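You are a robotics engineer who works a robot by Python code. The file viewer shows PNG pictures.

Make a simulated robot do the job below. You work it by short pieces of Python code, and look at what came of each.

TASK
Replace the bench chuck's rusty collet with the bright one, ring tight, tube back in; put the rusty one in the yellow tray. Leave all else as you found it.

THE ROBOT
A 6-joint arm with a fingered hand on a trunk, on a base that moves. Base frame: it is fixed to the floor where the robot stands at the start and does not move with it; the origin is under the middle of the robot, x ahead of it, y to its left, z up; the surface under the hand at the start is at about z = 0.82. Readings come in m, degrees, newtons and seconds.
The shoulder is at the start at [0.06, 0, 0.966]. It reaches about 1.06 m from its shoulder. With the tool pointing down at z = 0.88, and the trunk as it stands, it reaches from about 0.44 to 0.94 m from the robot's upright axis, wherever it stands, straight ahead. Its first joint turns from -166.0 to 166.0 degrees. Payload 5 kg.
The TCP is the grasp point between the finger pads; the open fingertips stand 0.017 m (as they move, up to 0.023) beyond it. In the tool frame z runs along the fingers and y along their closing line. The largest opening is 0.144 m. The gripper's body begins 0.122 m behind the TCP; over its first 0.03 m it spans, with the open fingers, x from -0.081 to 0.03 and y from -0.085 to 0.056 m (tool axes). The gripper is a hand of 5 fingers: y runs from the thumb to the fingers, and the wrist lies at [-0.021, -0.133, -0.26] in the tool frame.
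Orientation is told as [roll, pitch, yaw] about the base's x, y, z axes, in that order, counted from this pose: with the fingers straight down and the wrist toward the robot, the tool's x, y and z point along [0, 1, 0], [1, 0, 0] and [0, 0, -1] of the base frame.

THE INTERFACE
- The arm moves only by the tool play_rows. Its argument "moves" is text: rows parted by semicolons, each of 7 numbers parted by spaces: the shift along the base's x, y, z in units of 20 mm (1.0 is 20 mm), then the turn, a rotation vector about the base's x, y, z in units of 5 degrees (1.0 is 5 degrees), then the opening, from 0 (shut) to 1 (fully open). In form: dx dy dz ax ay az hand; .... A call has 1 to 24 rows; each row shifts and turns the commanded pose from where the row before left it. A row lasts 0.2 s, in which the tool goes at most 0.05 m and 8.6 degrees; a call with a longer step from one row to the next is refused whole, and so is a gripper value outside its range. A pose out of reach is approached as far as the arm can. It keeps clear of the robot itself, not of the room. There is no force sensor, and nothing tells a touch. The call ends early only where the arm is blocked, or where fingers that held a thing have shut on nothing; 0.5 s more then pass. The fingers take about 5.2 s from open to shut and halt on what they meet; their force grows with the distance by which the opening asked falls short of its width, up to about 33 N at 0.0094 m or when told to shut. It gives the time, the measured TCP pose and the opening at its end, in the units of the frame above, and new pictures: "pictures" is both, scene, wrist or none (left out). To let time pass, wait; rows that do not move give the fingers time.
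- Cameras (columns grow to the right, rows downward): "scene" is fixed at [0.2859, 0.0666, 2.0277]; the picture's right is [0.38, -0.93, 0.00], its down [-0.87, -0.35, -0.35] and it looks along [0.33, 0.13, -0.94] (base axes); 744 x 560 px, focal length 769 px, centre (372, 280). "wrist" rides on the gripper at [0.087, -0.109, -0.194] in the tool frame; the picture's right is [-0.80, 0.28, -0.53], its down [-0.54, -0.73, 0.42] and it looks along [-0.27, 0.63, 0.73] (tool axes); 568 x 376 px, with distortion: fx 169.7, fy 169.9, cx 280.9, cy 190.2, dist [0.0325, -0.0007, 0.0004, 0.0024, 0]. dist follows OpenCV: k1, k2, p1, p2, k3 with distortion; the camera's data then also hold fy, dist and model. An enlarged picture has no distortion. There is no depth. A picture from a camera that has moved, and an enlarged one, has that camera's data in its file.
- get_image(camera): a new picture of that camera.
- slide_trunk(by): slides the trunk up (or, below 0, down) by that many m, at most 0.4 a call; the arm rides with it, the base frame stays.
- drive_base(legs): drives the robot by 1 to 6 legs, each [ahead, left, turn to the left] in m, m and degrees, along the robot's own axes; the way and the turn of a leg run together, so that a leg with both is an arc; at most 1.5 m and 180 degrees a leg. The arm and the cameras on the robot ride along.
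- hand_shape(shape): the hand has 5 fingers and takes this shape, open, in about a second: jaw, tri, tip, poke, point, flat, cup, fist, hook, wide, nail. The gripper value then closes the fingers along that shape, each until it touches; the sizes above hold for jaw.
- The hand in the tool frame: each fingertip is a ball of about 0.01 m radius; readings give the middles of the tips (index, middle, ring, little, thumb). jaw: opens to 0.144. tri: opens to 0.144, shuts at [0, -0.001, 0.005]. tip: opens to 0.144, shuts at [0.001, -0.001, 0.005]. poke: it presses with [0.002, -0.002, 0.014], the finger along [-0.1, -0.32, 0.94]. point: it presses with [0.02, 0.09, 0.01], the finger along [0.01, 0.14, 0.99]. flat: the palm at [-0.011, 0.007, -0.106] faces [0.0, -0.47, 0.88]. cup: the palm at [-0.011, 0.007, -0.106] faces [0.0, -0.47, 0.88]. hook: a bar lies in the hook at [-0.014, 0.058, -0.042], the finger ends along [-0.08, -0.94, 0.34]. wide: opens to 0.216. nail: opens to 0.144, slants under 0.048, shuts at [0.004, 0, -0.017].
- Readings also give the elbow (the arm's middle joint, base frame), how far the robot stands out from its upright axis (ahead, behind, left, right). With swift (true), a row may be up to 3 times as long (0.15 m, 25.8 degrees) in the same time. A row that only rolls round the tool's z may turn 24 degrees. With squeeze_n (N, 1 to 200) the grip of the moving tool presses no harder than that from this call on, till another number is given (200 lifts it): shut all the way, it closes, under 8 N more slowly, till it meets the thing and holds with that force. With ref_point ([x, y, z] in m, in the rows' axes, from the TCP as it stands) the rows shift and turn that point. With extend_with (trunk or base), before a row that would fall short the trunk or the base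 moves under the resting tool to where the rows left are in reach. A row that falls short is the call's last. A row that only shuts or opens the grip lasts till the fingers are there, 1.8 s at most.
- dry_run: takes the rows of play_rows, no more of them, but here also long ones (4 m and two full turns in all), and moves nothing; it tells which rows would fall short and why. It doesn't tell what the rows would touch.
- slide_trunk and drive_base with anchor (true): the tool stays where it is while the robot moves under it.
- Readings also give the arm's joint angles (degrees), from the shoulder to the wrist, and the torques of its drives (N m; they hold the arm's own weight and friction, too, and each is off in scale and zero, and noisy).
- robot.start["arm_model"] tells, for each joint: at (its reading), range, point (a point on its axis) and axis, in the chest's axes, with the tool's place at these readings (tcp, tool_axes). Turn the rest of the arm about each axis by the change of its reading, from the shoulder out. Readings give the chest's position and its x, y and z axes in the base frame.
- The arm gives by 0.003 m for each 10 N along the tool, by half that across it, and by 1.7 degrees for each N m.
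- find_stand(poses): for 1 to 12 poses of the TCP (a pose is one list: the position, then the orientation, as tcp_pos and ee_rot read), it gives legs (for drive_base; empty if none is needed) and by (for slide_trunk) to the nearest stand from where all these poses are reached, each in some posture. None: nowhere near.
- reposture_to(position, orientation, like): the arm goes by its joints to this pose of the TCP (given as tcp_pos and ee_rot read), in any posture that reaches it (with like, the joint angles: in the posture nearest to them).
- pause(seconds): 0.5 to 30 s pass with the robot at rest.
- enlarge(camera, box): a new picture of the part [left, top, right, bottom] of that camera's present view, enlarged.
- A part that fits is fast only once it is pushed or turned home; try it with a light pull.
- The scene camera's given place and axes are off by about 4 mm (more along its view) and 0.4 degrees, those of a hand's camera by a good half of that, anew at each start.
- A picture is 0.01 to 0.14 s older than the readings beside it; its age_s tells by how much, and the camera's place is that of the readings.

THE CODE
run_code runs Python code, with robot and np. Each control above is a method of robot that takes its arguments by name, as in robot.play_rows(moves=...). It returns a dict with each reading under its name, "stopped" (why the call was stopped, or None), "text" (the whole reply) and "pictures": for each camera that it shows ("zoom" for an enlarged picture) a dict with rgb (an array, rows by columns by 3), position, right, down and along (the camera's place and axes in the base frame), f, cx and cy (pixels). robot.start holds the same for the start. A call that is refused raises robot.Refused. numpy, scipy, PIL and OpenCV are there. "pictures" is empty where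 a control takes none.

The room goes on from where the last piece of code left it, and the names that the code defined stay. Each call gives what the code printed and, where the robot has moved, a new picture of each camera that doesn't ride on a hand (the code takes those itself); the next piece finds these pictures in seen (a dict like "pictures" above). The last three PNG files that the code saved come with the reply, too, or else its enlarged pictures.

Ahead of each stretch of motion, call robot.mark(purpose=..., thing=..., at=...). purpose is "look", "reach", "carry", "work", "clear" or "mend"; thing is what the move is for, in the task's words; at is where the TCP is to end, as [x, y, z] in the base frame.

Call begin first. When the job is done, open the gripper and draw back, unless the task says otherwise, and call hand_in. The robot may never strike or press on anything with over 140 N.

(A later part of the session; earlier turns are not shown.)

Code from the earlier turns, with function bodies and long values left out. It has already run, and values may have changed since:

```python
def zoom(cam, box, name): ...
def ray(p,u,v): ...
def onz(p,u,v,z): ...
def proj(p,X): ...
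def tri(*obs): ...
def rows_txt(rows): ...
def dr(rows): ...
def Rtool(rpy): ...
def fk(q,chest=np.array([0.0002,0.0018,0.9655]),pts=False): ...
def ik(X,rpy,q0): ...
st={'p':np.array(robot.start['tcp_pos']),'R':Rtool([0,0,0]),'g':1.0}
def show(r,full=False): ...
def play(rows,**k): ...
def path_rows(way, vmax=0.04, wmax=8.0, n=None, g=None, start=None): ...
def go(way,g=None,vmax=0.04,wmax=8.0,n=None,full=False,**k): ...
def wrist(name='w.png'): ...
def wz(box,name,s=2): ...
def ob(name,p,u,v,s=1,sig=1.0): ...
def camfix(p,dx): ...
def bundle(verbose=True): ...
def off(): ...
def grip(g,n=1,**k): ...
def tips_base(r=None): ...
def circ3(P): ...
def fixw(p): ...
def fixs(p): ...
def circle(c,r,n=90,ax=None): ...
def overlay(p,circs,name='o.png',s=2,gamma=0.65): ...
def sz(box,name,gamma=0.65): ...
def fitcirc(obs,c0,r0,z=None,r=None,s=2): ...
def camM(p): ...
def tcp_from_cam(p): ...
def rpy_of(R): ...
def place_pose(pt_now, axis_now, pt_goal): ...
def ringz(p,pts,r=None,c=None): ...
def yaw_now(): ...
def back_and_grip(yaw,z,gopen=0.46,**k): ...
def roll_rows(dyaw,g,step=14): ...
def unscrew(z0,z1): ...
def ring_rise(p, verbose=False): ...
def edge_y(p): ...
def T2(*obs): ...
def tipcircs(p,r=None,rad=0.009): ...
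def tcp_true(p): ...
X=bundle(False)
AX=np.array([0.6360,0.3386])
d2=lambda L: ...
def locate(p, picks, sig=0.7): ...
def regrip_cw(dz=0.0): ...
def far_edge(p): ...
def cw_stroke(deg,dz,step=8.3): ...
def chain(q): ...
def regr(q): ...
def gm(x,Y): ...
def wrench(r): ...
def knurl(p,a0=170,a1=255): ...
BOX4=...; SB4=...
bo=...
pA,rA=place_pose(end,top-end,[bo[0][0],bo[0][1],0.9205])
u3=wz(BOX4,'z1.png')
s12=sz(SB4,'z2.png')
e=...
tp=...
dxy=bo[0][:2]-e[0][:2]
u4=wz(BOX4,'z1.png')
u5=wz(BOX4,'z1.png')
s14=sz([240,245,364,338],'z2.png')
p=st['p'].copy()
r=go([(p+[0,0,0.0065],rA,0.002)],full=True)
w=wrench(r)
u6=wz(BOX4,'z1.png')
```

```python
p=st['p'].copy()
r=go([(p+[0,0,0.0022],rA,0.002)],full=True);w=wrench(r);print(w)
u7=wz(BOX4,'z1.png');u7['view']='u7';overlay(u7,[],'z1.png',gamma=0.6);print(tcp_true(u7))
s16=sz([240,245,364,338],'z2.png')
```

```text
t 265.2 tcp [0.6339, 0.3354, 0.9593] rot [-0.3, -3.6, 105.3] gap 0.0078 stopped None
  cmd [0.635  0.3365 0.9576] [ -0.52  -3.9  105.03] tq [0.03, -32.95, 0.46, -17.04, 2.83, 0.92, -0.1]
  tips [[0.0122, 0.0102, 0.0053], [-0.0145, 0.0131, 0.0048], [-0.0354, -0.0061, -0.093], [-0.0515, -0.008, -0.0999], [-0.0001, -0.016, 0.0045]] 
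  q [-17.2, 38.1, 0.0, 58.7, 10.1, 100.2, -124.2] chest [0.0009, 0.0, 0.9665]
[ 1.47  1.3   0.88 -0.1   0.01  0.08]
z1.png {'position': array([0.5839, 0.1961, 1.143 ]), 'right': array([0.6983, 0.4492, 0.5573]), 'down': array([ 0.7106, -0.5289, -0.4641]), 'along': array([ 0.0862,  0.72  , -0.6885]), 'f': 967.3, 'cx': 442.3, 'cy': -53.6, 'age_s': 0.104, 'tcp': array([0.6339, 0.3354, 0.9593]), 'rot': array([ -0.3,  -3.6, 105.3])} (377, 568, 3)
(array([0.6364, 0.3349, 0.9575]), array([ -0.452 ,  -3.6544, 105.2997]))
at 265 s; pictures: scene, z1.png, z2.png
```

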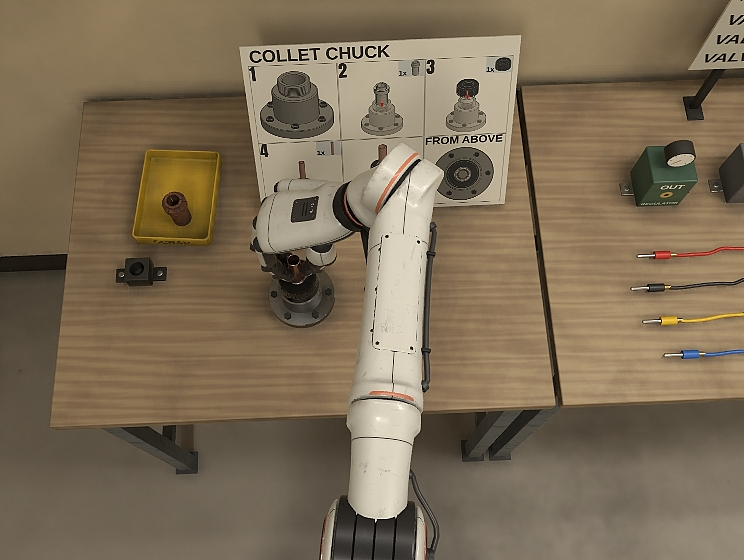

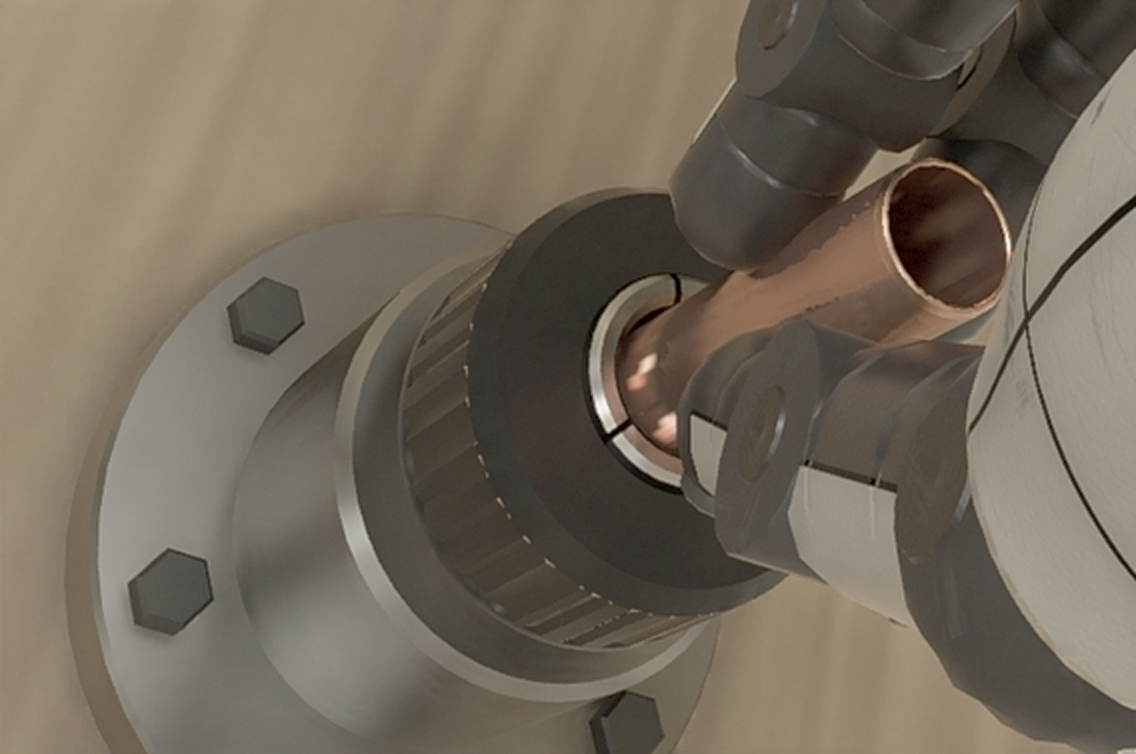

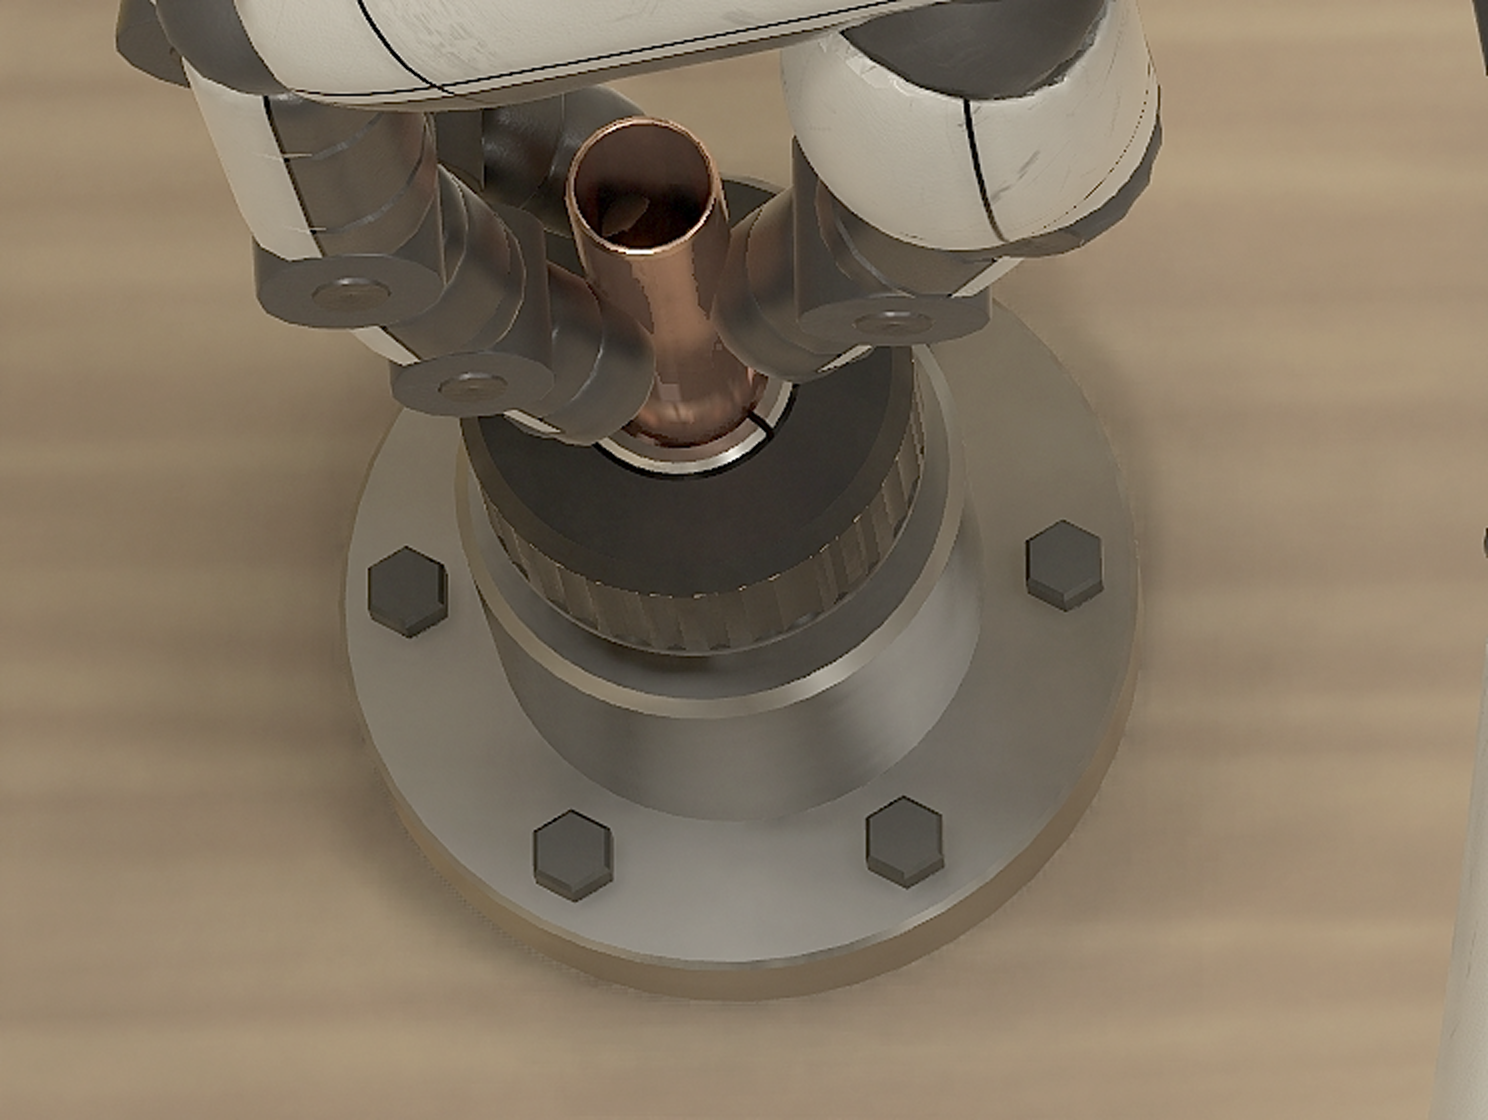

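```python
robot.mark(purpose='mend',thing='tube',at=[0.635,0.3368,1.033])
r=go([([0.635,0.3368,1.033],rA,0.009)],full=True);print(wrench(r))
u8=wz(BOX4,'z1.png');u8['view']='u8';overlay(u8,[],'z1.png',gamma=0.6);print(tcp_true(u8))
s17=sz(SB4,'z2.png')
```

```text
t 267.5 tcp [0.6339, 0.3357, 1.0339] rot [-0.3, -4.1, 105.2] gap 0.0078 stopped None
  cmd [0.635  0.3368 1.033 ] [ -0.52  -3.9  105.03] tq [0.85, -32.97, 1.06, -16.13, 2.58, 1.13, -0.02]
  tips [[0.0122, 0.0102, 0.0053], [-0.0145, 0.0131, 0.0048], [-0.0354, -0.0061, -0.093], [-0.0515, -0.008, -0.0999], [-0.0001, -0.016, 0.0045]] 
  q [-17.1, 39.6, 0.0, 45.8, 4.4, 112.3, -122.6] chest [0.0009, 0.0, 0.9666]
[ 0.12 -0.65  0.15  0.05  0.05  0.05]
z1.png {'position': array([0.5843, 0.1953, 1.219 ]), 'right': array([0.7003, 0.4456, 0.5577]), 'down': array([ 0.7089, -0.5251, -0.4707]), 'along': array([ 0.0831,  0.725 , -0.6837]), 'f': 967.3, 'cx': 442.3, 'cy': -53.6, 'age_s': 0.11, 'tcp': array([0.6339, 0.3357, 1.0339]), 'rot': array([ -0.3,  -4.1, 105.2])} (377, 568, 3)
(array([0.636 , 0.3355, 1.0343]), array([ -0.3382,  -4.1114, 105.3221]))
at 268 s; pictures: scene, z1.png, z2.png
```

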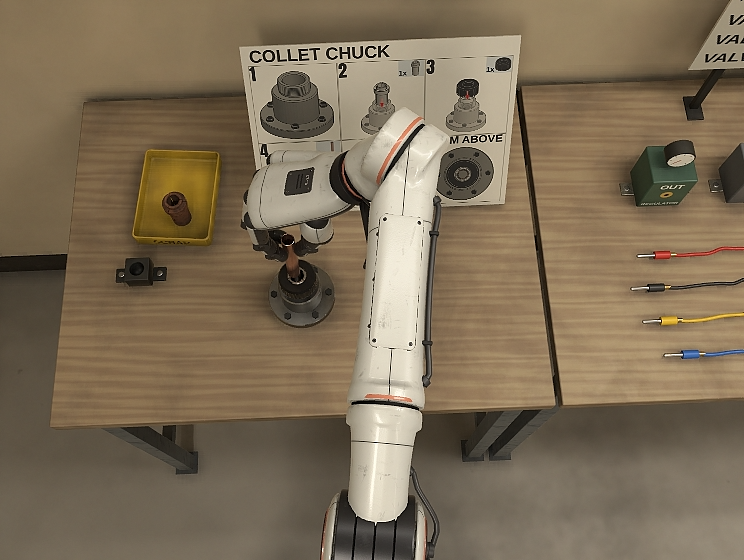

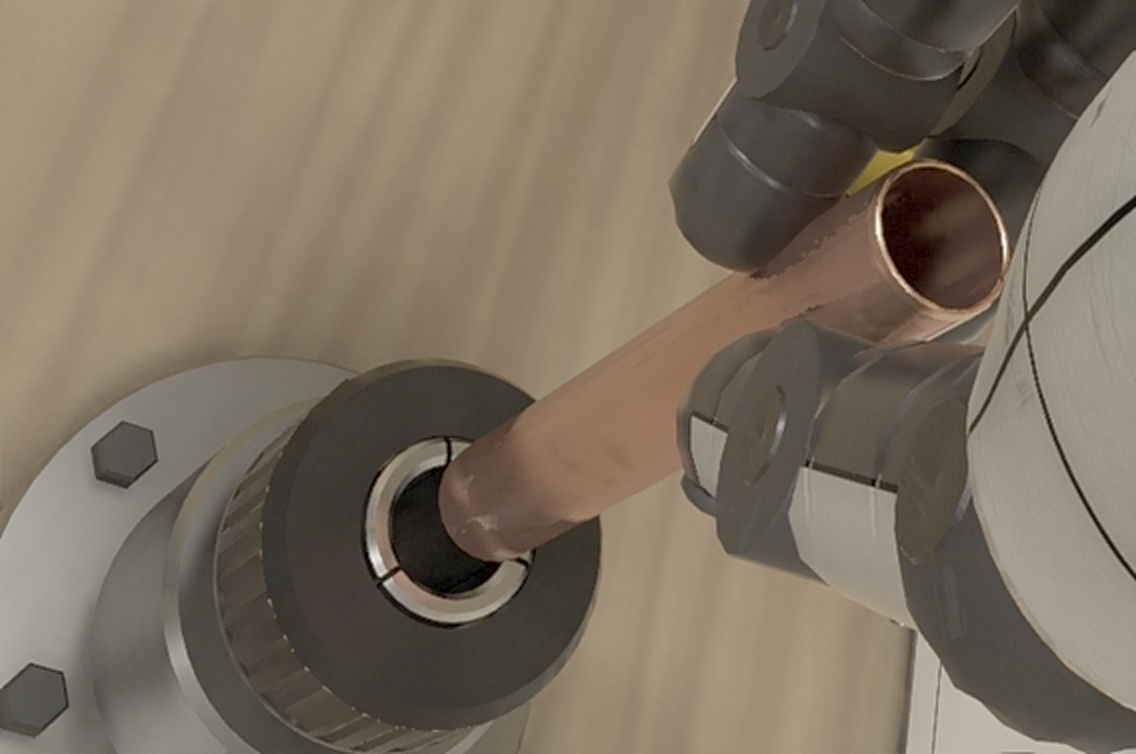

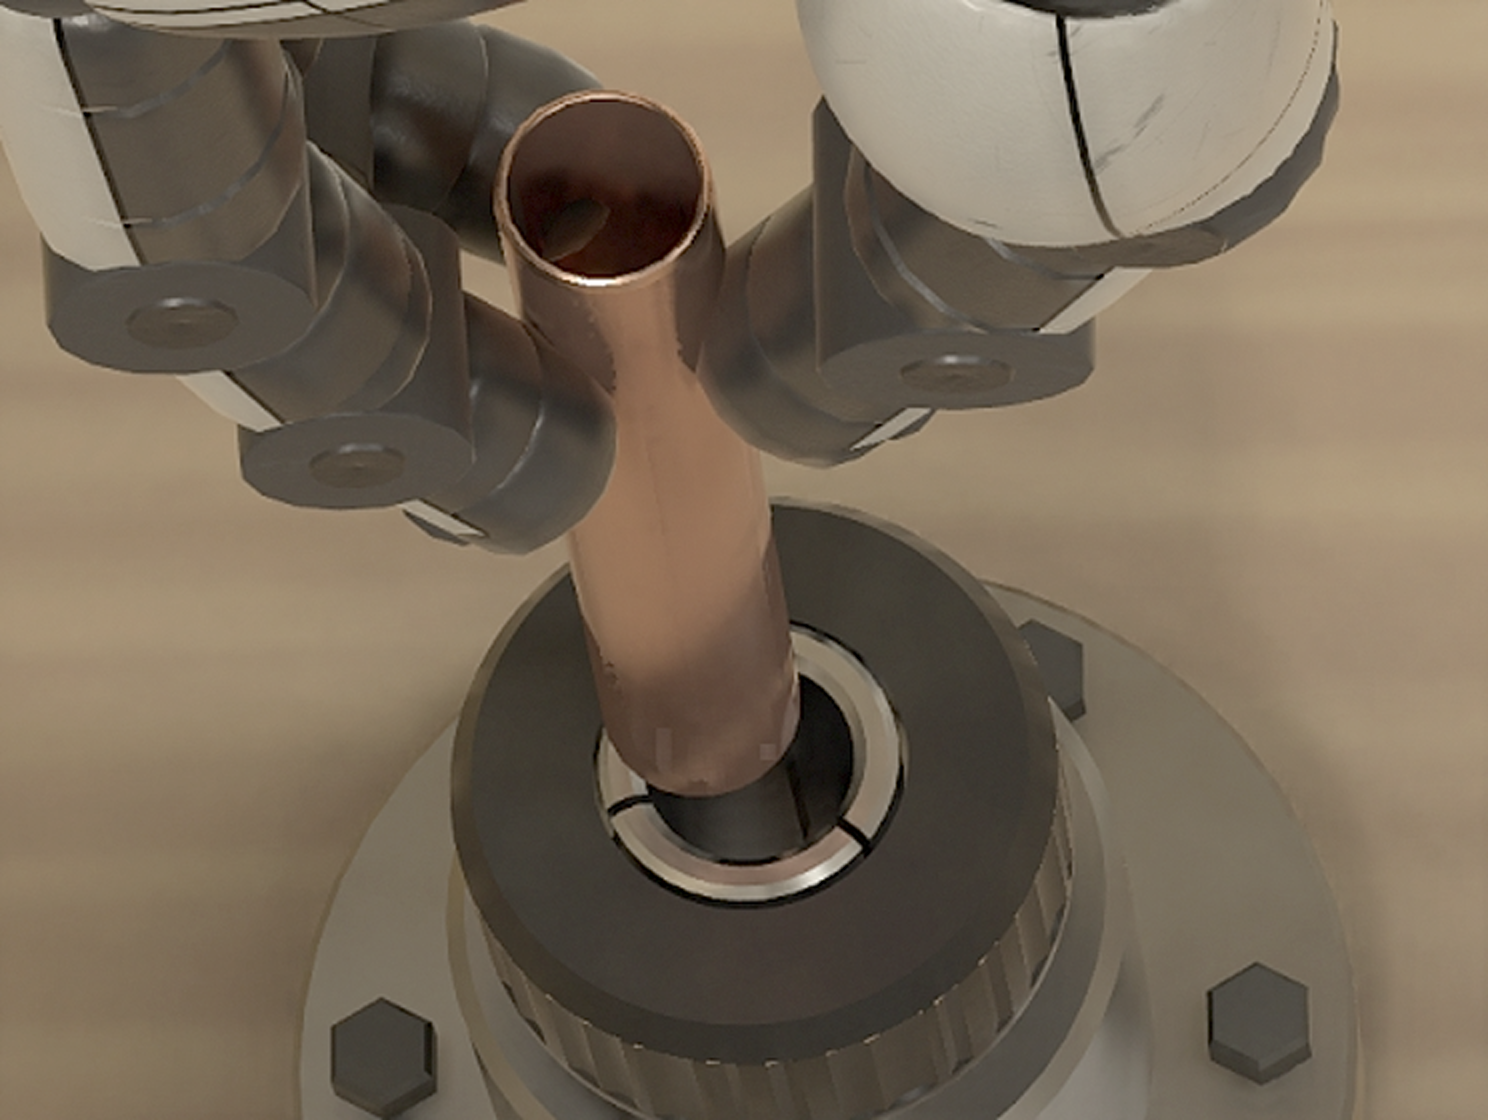

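```python
t,rr=locate(u8,dict(LL=(128,451),LR=(37,696)))
e=fitcirc([(s17,[(606,728),(625,763),(657,788),(698,798),(745,787),(780,760),(800,715)]),(u8,[(457,452),(443,472),(439,498),(446,529),(466,552),(493,561),(521,555)])],[0.636,0.339,0.93],0.009);print('end',e)
tp=fitcirc([(s17,[(495,193),(526,121),(605,89),(678,114),(711,184),(680,257),(602,287),(527,260)]),(u8,[(872,222),(887,179),(928,158),(980,182),(1011,247),(997,296),(957,315),(900,288)])],[0.636,0.339,1.06],0.009);print('top',tp)
bo=fitcirc([(s17,[(648,795),(665,828),(700,855),(745,866),(800,853),(836,818),(854,762),(838,712),(803,676)]),(u8,[(388,530),(399,492),(424,470),(394,563),(418,589),(448,597),(480,586),(502,563)])],[0.636,0.339,0.917],0.01);print('bore',bo)
pA,rA=place_pose(e[0][:3],tp[0][:3]-e[0][:3],[bo[0][0]+0.0003,bo[0][1]+0.0003,0.9205]);print(pA,rA)
assert np.linalg.norm(pA-st['p'])<0.008
r=go([(pA,rA,0.003)],wmax=1,full=True);print(wrench(r))
u9=wz(BOX4,'z1.png');u9['view']='u9';overlay(u9,[],'z1.png',gamma=0.6);print(tcp_true(u9))
s18=sz(SB4,'z2.png')
```

```text
locate chi2 3.8 [-0.0003 -0.0008  0.0001  0.0011 -0.0003  0.0007]
  true tcp (array([0.635 , 0.3359, 1.0345]), array([ -0.2835,  -4.1606, 105.3355])) read [0.6339 0.3357 1.0339] cmd [0.635  0.3368 1.033 ]
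end (array([0.6374, 0.3435, 0.9233, 0.0096]), 0.0001)
top (array([0.6366, 0.3389, 1.0527, 0.0095]), 0.00023)
bore (array([0.6363, 0.3391, 0.9135, 0.0104]), 0.00019)
[0.6349 0.3366 1.0304] [  0.3404  -2.0292 104.9823]
t 268.6 tcp [0.6348, 0.3357, 1.0303] rot [0.6, -2.2, 105.3] gap 0.0066 stopped None
  cmd [0.6349 0.3366 1.0304] [  0.34  -2.03 104.98] tq [0.58, -33.41, 0.73, -15.09, 2.39, 0.91, 0.03]
  tips [[0.012, 0.0099, 0.0057], [-0.0145, 0.0131, 0.0048], [-0.0354, -0.0061, -0.093], [-0.0515, -0.008, -0.0999], [-0.0009, -0.0156, 0.0036]] 
  q [-17.7, 40.7, 0.0, 43.7, 1.7, 113.8, -121.8] chest [0.001, 0.0001, 0.9665]
[-0.53 -0.33 -1.01  0.04 -0.13 -0.13]
z1.png {'position': array([0.5852, 0.203 , 1.2218]), 'right': array([0.7035, 0.465 , 0.5375]), 'down': array([ 0.706 , -0.5436, -0.4538]), 'along': array([ 0.0812,  0.6988, -0.7108]), 'f': 967.3, 'cx': 442.3, 'cy': -53.6, 'age_s': 0.123, 'tcp': array([0.6348, 0.3357, 1.0303]), 'rot': array([  0.6,  -2.2, 105.3])} (377, 568, 3)
(array([0.6363, 0.3361, 1.0317]), array([  0.4731,  -2.1058, 105.1841]))
at 269 s; pictures: scene, z1.png, z2.png
```

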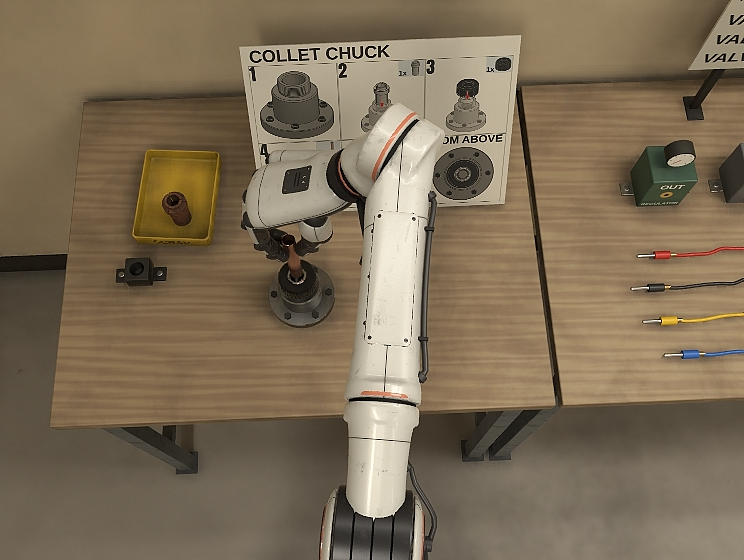

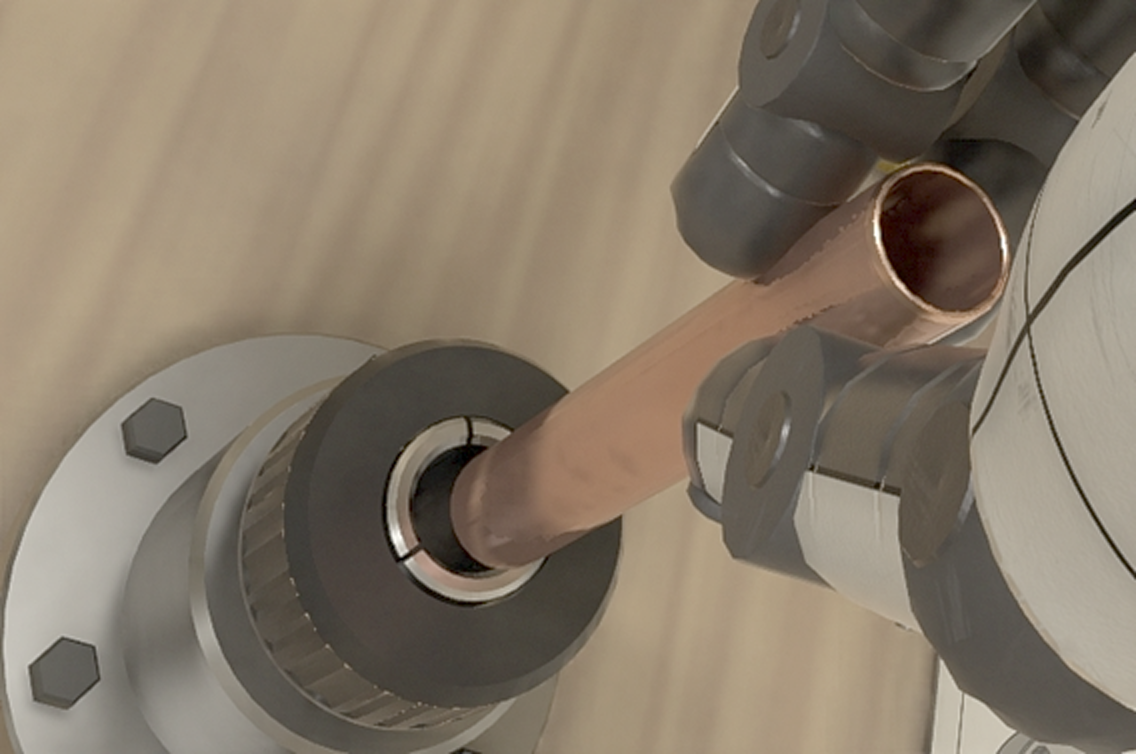

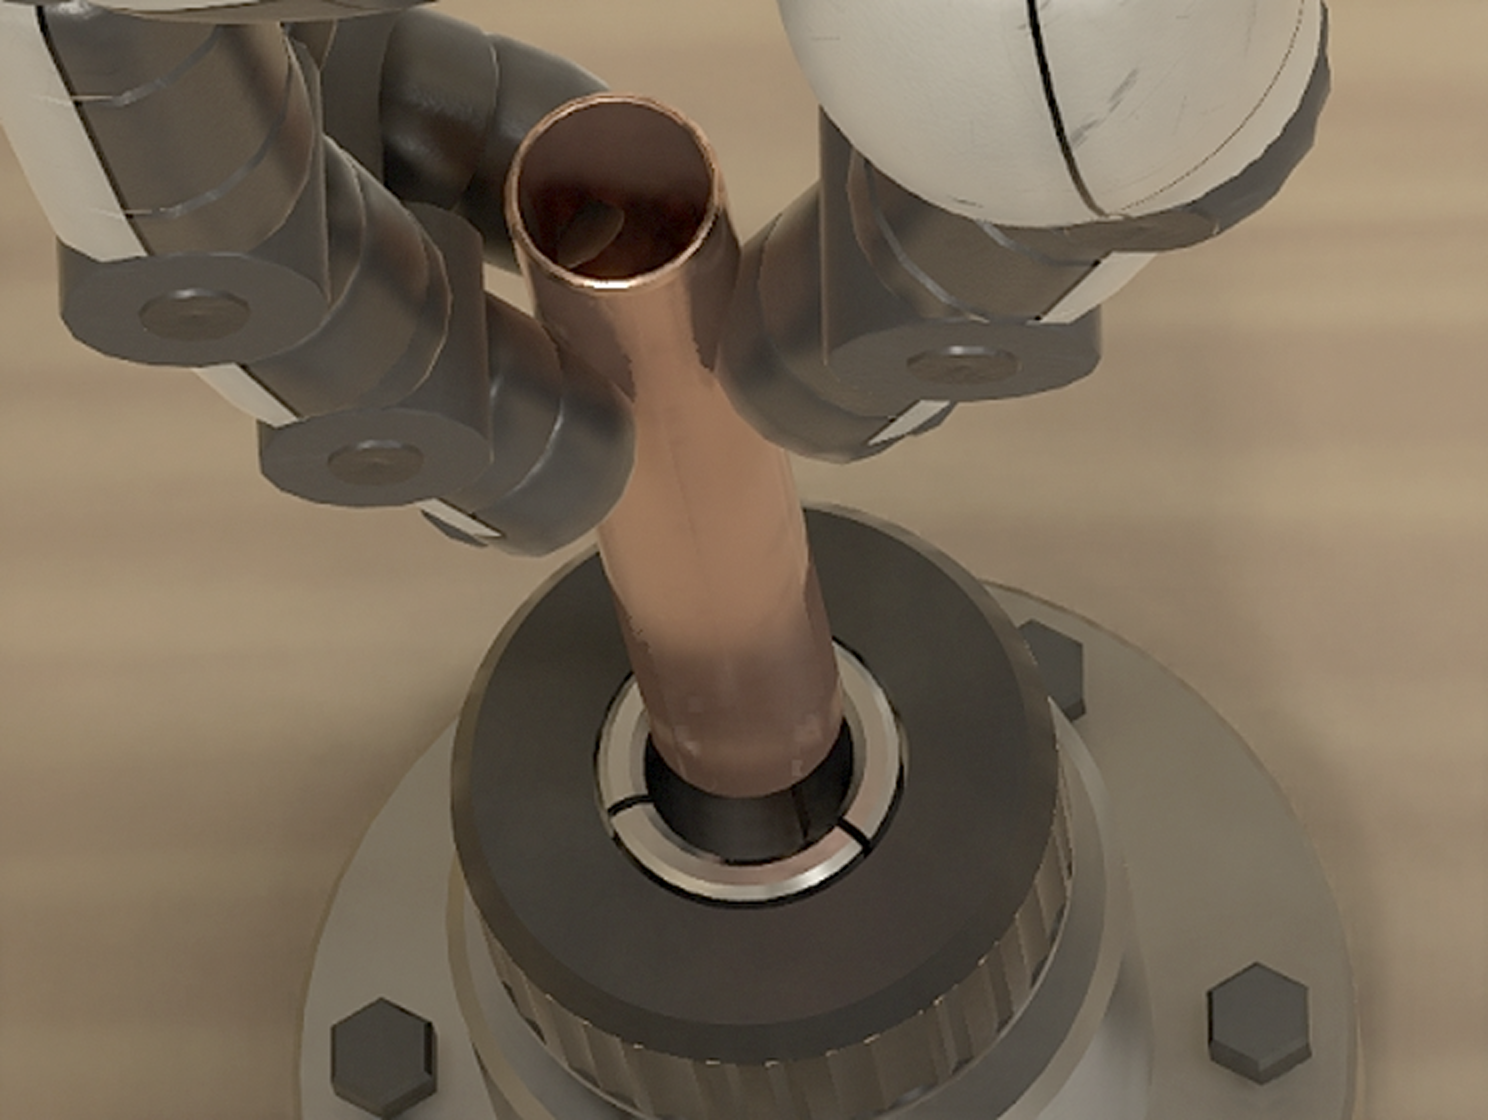

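```python
t,rr=locate(u9,dict(LL=(157,427),LR=(68,668)))
e=fitcirc([(s18,[(650,728),(669,763),(701,788),(742,798),(789,787),(824,760),(845,715)]),(u9,[(468,461),(454,482),(450,508),(457,539),(477,562),(504,571),(532,565)])],[0.636,0.339,0.93],0.009);print('end',e)
tp=fitcirc([(s18,[(505,196),(536,124),(615,92),(688,117),(721,187),(690,260),(612,291),(537,263)]),(u9,[(872,226),(887,183),(928,162),(980,186),(1011,251),(997,300),(957,319),(900,292)])],[0.636,0.339,1.06],0.009);print('top',tp)
bo=fitcirc([(s18,[(643,768),(665,828),(700,855),(745,866),(800,853),(836,818),(854,762)]),(u9,[(409,508),(420,471),(445,449),(470,445),(415,541),(439,567),(469,576),(494,571)])],[0.636,0.339,0.917],0.01);print('bore',bo)
```

```text
locate chi2 7.1 [-0.0001 -0.001   0.0001  0.0015 -0.      0.0007]
  true tcp (array([0.6352, 0.3369, 1.0321]), array([  0.5227,  -2.1857, 105.1996])) read [0.6348 0.3357 1.0303] cmd [0.6349 0.3366 1.0304]
end (array([0.6392, 0.3397, 0.9229, 0.0097]), 9e-05)
top (array([0.6365, 0.3379, 1.053 , 0.0093]), 0.00014)
bore (array([0.6359, 0.3388, 0.9153, 0.0104]), 0.00012)
at 269 s; pictures: none, as the robot has not moved
```

```python
pA,rA=place_pose(e[0][:3],tp[0][:3]-e[0][:3],[bo[0][0]+0.0002,bo[0][1]+0.0001,0.9200]);print(pA,rA)
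r=go([(pA,rA,0.002)],wmax=0.7,full=True);print(wrench(r))
u10=wz(BOX4,'z1.png');u10['view']='u10';overlay(u10,[],'z1.png',gamma=0.6);print(tcp_true(u10))
s19=sz(SB4,'z2.png')
```

```text
[0.634  0.3372 1.0276] [  1.7048  -1.5903 104.9392]
t 269.4 tcp [0.6352, 0.3374, 1.0291] rot [1.6, -1.9, 105.1] gap 0.0066 stopped None
  cmd [0.634  0.3372 1.0276] [  1.7   -1.59 104.94] tq [0.67, -33.1, 0.48, -15.78, 2.45, 1.16, -0.01]
  tips [[0.012, 0.0099, 0.0057], [-0.0145, 0.0131, 0.0048], [-0.0354, -0.0061, -0.093], [-0.0515, -0.008, -0.0999], [-0.0009, -0.0156, 0.0036]] 
  q [-17.9, 42.0, 0.0, 41.9, 0.7, 115.6, -121.5] chest [0.001, 0.0001, 0.9666]
[-0.09 -0.43 -0.52  0.05  0.06  0.04]
z1.png {'position': array([0.5881, 0.2045, 1.2225]), 'right': array([0.7133, 0.4678, 0.5219]), 'down': array([ 0.6976, -0.5459, -0.4641]), 'along': array([ 0.0679,  0.6951, -0.7157]), 'f': 967.3, 'cx': 442.3, 'cy': -53.6, 'age_s': 0.102, 'tcp': array([0.6352, 0.3374, 1.0291]), 'rot': array([  1.6,  -1.9, 105.1])} (377, 568, 3)
(array([0.6356, 0.3366, 1.0308]), array([  1.5787,  -2.1009, 105.1498]))
at 269 s; pictures: scene, z1.png, z2.png
```

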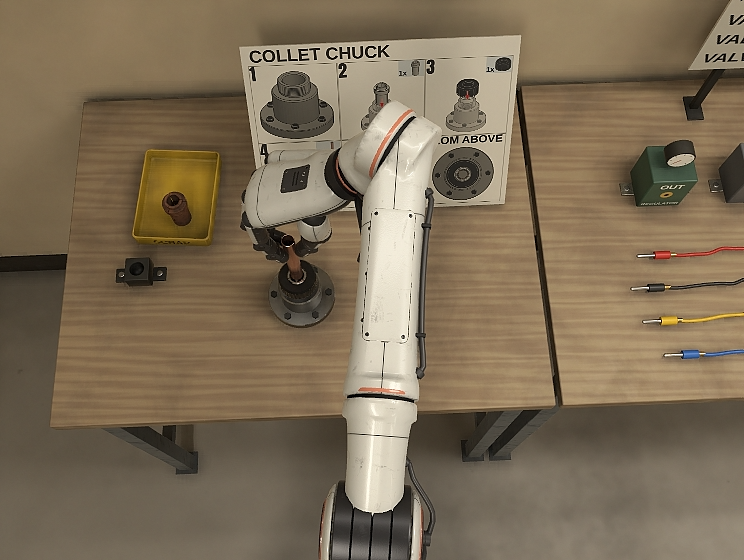

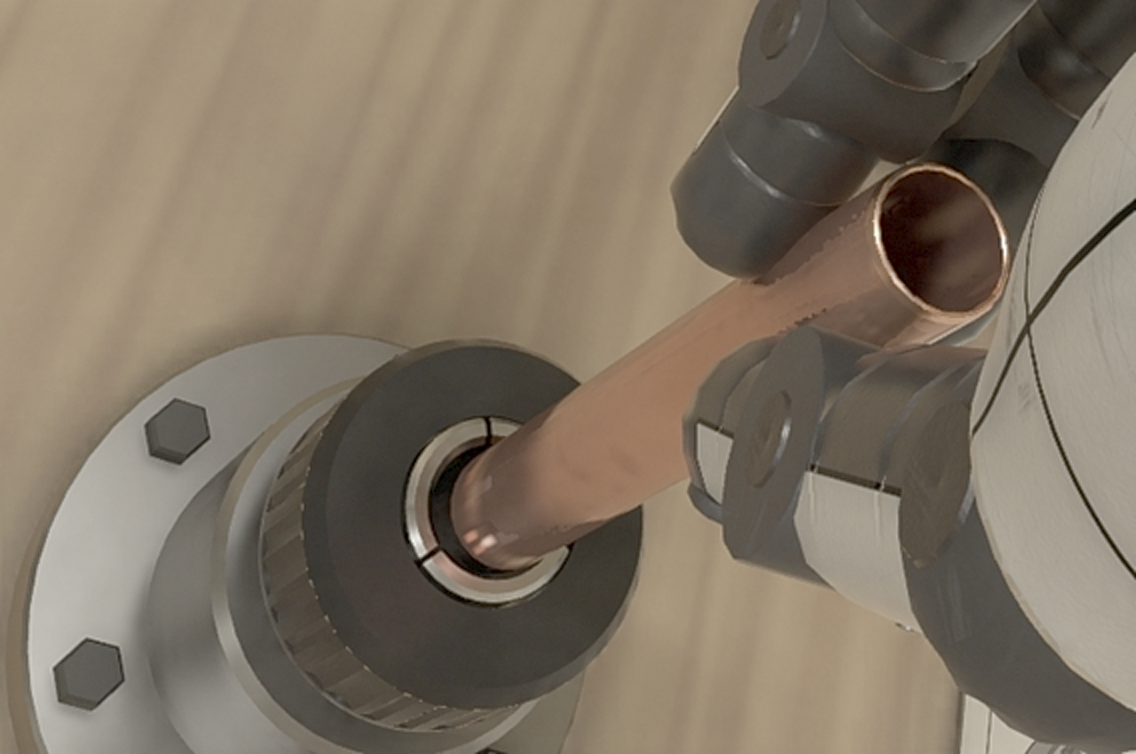

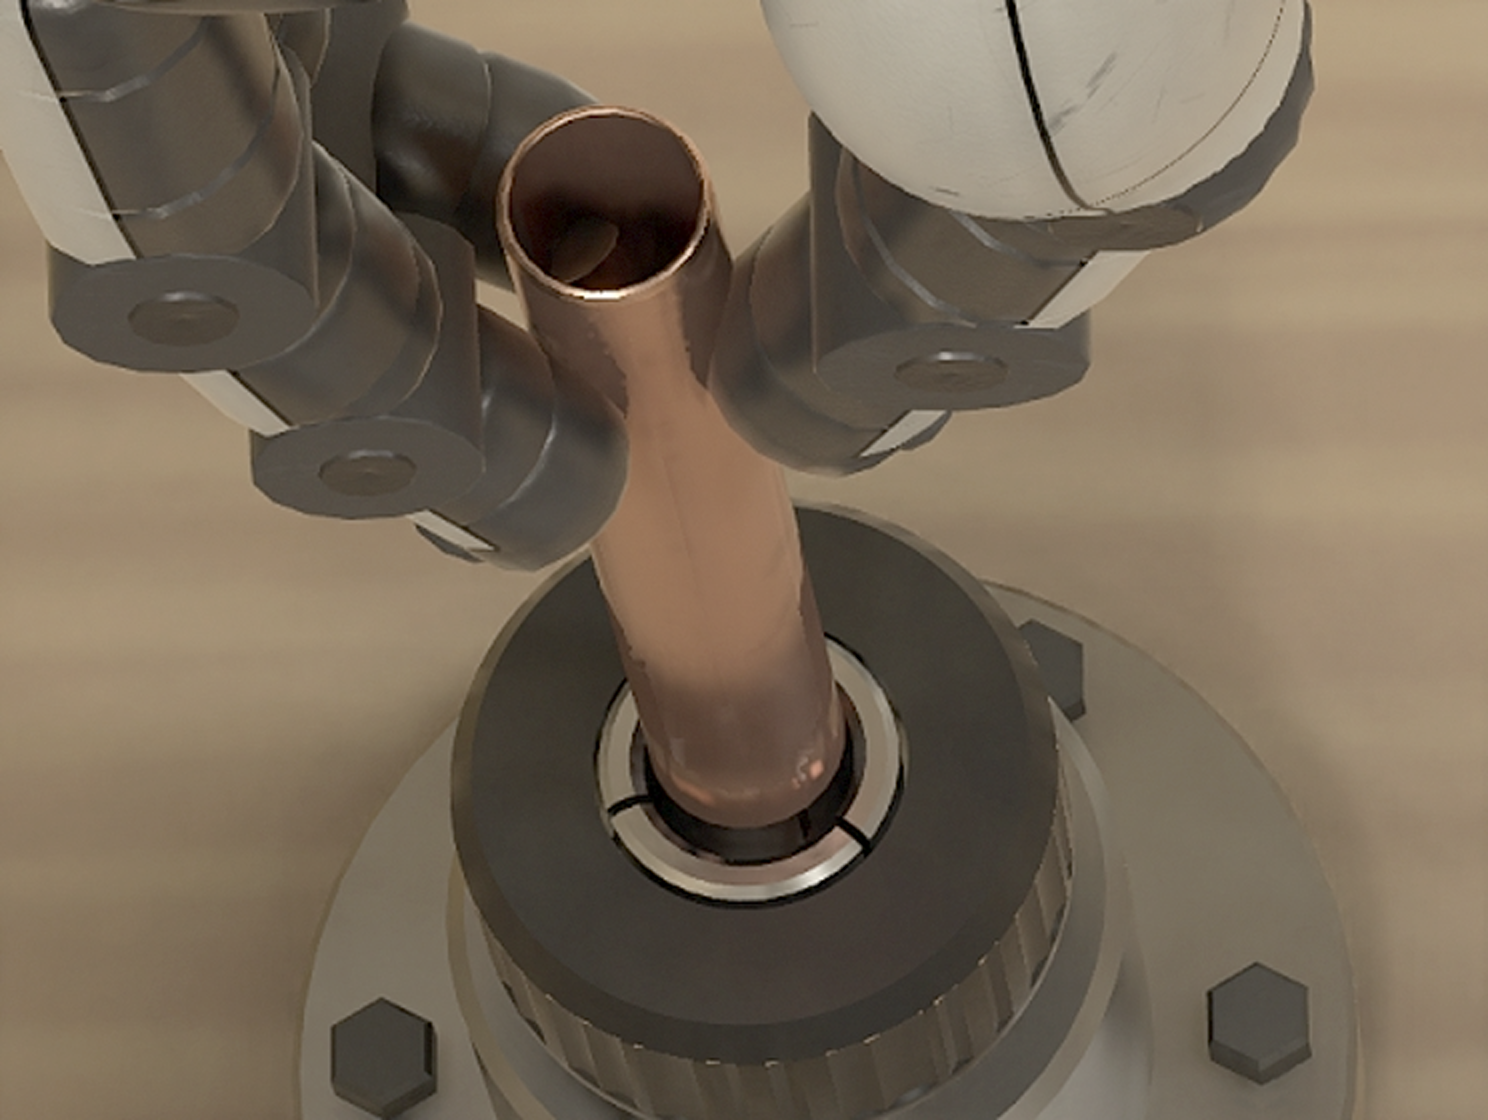

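```python
t,rr=locate(u10,dict(LL=(180,428),LR=(92,670)))
e=fitcirc([(s19,[(651,760),(670,795),(702,819),(743,829),(790,818),(825,791),(846,745)]),(u10,[(468,461),(454,482),(450,508),(457,539),(477,562),(504,571),(532,565)])],[0.636,0.339,0.93],0.009);print('end',e)
dxy=bo[0][:2]-e[0][:2];print(dxy);assert np.linalg.norm(dxy)<0.0015
p=st['p']+[*dxy,0]
robot.mark(purpose='work',thing='tube',at=[*AX,0.953])
r=go([(p+[0,0,-0.002],rA,0.002),(p+[0,0,-0.015],rA,0.0025)]);w=wrench(r);print(w)
if w[2]>-3:
    r=go([(p+[0,0,-0.069],rA,0.008),(p+[0,0,-0.076],rA,0.003)],full=True);w=wrench(r);print(w)
    if r['tcp_pos'][2]<0.958:
        r=go([(p+[0,0,-0.087],rA,0.0025)],full=True,squeeze_n=30);w=wrench(r);print(w)
u11=wz(BOX4,'z1.png');u11['view']='u11';overlay(u11,[],'z1.png',gamma=0.6);print(tcp_true(u11))
s20=sz([240,245,364,338],'z2.png')
```

```text
locate chi2 1.3 [-0.0004  0.0001 -0.0002 -0.0003 -0.0007  0.0002]
  true tcp (array([0.6353, 0.336 , 1.0306]), array([  1.6092,  -2.0679, 105.1516])) read [0.6352 0.3374 1.0291] cmd [0.634  0.3372 1.0276]
end (array([0.6379, 0.3395, 0.9182, 0.0098]), 0.0001)
[-0.002  -0.0007]
Traceback (most recent call last):
  File "code79", line 4, in <module>
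    dxy=bo[0][:2]-e[0][:2];print(dxy);assert np.linalg.norm(dxy)<0.0015
                                             ^^^^^^^^^^^^^^^^^^^^^^^^^^
AssertionError
at 269 s; pictures: none, as the robot has not moved
```

```python
es=[(651,760),(670,795),(702,819),(743,829),(790,818),(825,791),(846,745)];ew=[(468,461),(454,482),(450,508),(457,539),(477,562),(504,571),(532,565)]
bs=[(643,768),(665,828),(700,855),(745,866),(800,853),(836,818),(854,762)];bw=[(428,508),(439,471),(464,449),(489,445),(434,541),(458,568),(488,578),(513,574)]
for ze in (0.919,0.9205,0.922):
    print(ze,[ (fitcirc([(p_,e_)],[0.636,0.339,0.92],0.009,z=ze,r=0.0095)[0]-fitcirc([(p_,b_)],[0.636,0.339,0.92],0.01,z=0.915,r=0.0103)[0])[:2] for p_,e_,b_ in ((s19,es,bs),(u10,ew,bw))])
print('first time',[ (fitcirc([(p_,e_)],[0.636,0.339,0.92],0.009,z=0.9202,r=0.0095)[0]-fitcirc([(p_,b_)],[0.636,0.339,0.92],0.01,z=0.915,r=0.0103)[0])[:2] for p_,e_,b_ in ((s12,[(657,775),(676,810),(708,835),(750,845),(795,835),(830,808),(852,760)],[(648,768),(670,828),(705,855),(750,866),(805,853),(840,820),(859,765)]),)])
overlay(u10,[([0.636,0.3388,0.915],0.0103)],'z1.png',gamma=0.6)
```

```text
0.919 [array([0.0015, 0.0004]), array([0.0015, 0.0003])]
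0.9205 [array([0.001, 0.   ]), array([ 0.0012, -0.0003])]
0.922 [array([ 0.0005, -0.0004]), array([ 0.001 , -0.0009])]
first time [array([-0.0004, -0.0007])]
at 269 s; pictures: z1.png
```

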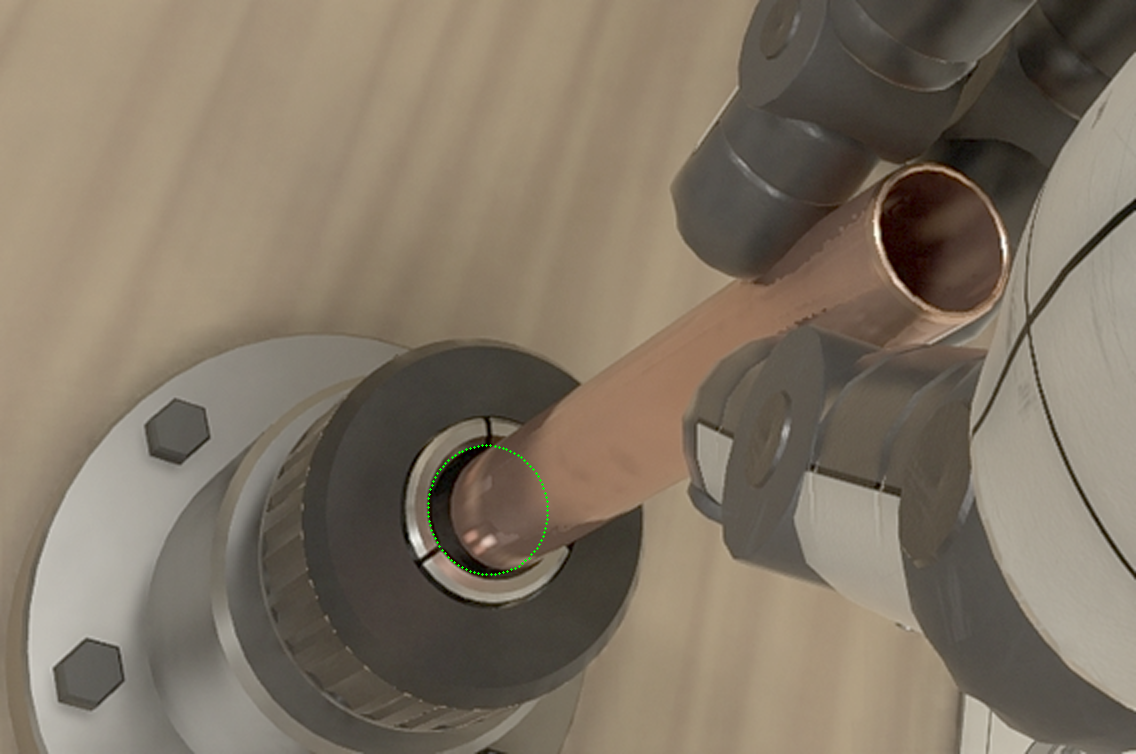

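```python
p=st['p']+[-0.0009,0.0002,0]
robot.mark(purpose='work',thing='tube',at=[*AX,0.953])
r=go([(p+[0,0,-0.002],rA,0.002),(p+[0,0,-0.013],rA,0.0025)]);w=wrench(r);print(w)
if w[2]>-3:
    r=go([(p+[0.0003,0,-0.068],rA,0.008),(p+[0.0003,0,-0.075],rA,0.003)],full=True);w=wrench(r);print(w)
    if r['tcp_pos'][2]<0.958:
        r=go([(p+[0.0003,0,-0.086],rA,0.0025)],full=True,squeeze_n=30);w=wrench(r);print(w)
u11=wz(BOX4,'z1.png');u11['view']='u11';overlay(u11,[],'z1.png',gamma=0.6);print(tcp_true(u11))
s20=sz([240,245,364,338],'z2.png')
```

```text
t 271.1 tcp [0.6329, 0.3367, 1.0156] rot [1.7, -1.9, 105.1] gap 0.0065 stopped None
  cmd [0.6331 0.3374 1.0146] [  1.7   -1.59 104.94] tq [1.05, -34.31, 0.56, -15.61, 2.54, 1.11, -0.04]
[-0.36 -1.11  0.39  0.15 -0.06 -0.01]
t 273.6 tcp [0.6333, 0.3371, 0.9544] rot [1.7, -1.9, 105.1] gap 0.0067 stopped None
  cmd [0.6334 0.3374 0.9526] [  1.7   -1.59 104.94] tq [0.86, -32.51, 0.38, -15.29, 2.36, 0.97, 0.0]
  tips [[0.0118, 0.0091, 0.0066], [-0.0123, 0.0133, 0.0043], [-0.0354, -0.0061, -0.093], [-0.0515, -0.008, -0.0999], [-0.0009, -0.0156, 0.0036]] 
  q [-17.9, 40.0, 0.0, 55.6, 7.0, 102.8, -122.5] chest [0.0009, 0.0, 0.9666]
[ 0.01 -0.46 -1.3   0.11 -0.03 -0.08]
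t 275.0 tcp [0.6329, 0.3362, 0.9536] rot [1.4, -2.1, 105.2] gap 0.0067 stopped None
  cmd [0.6334 0.3374 0.9416] [  1.7   -1.59 104.94] tq [0.36, -22.7, 0.86, -8.76, 0.35, -0.41, -0.25]
  tips [[0.0132, 0.0078, 0.0047], [-0.0123, 0.0133, 0.0043], [-0.0354, -0.0061, -0.093], [-0.0515, -0.008, -0.0999], [0.0003, -0.0158, 0.0038]] 
  q [-17.9, 39.9, 0.0, 56.2, 7.6, 102.1, -122.6] chest [0.0014, 0.0012, 0.9662]
[ -0.56   0.15 -17.06   0.16  -0.12  -0.1 ]
z1.png {'position': array([0.5858, 0.2028, 1.1438]), 'right': array([0.7119, 0.4668, 0.5247]), 'down': array([ 0.6987, -0.5464, -0.4618]), 'along': array([ 0.0711,  0.6953, -0.7151]), 'f': 967.3, 'cx': 442.3, 'cy': -53.6, 'age_s': 0.112, 'tcp': array([0.6329, 0.3362, 0.9536]), 'rot': array([  1.4,  -2.1, 105.2])} (377, 568, 3)
(array([0.6341, 0.3349, 0.9524]), array([  1.3735,  -2.0723, 105.0994]))
at 275 s; pictures: scene, z1.png, z2.png
```

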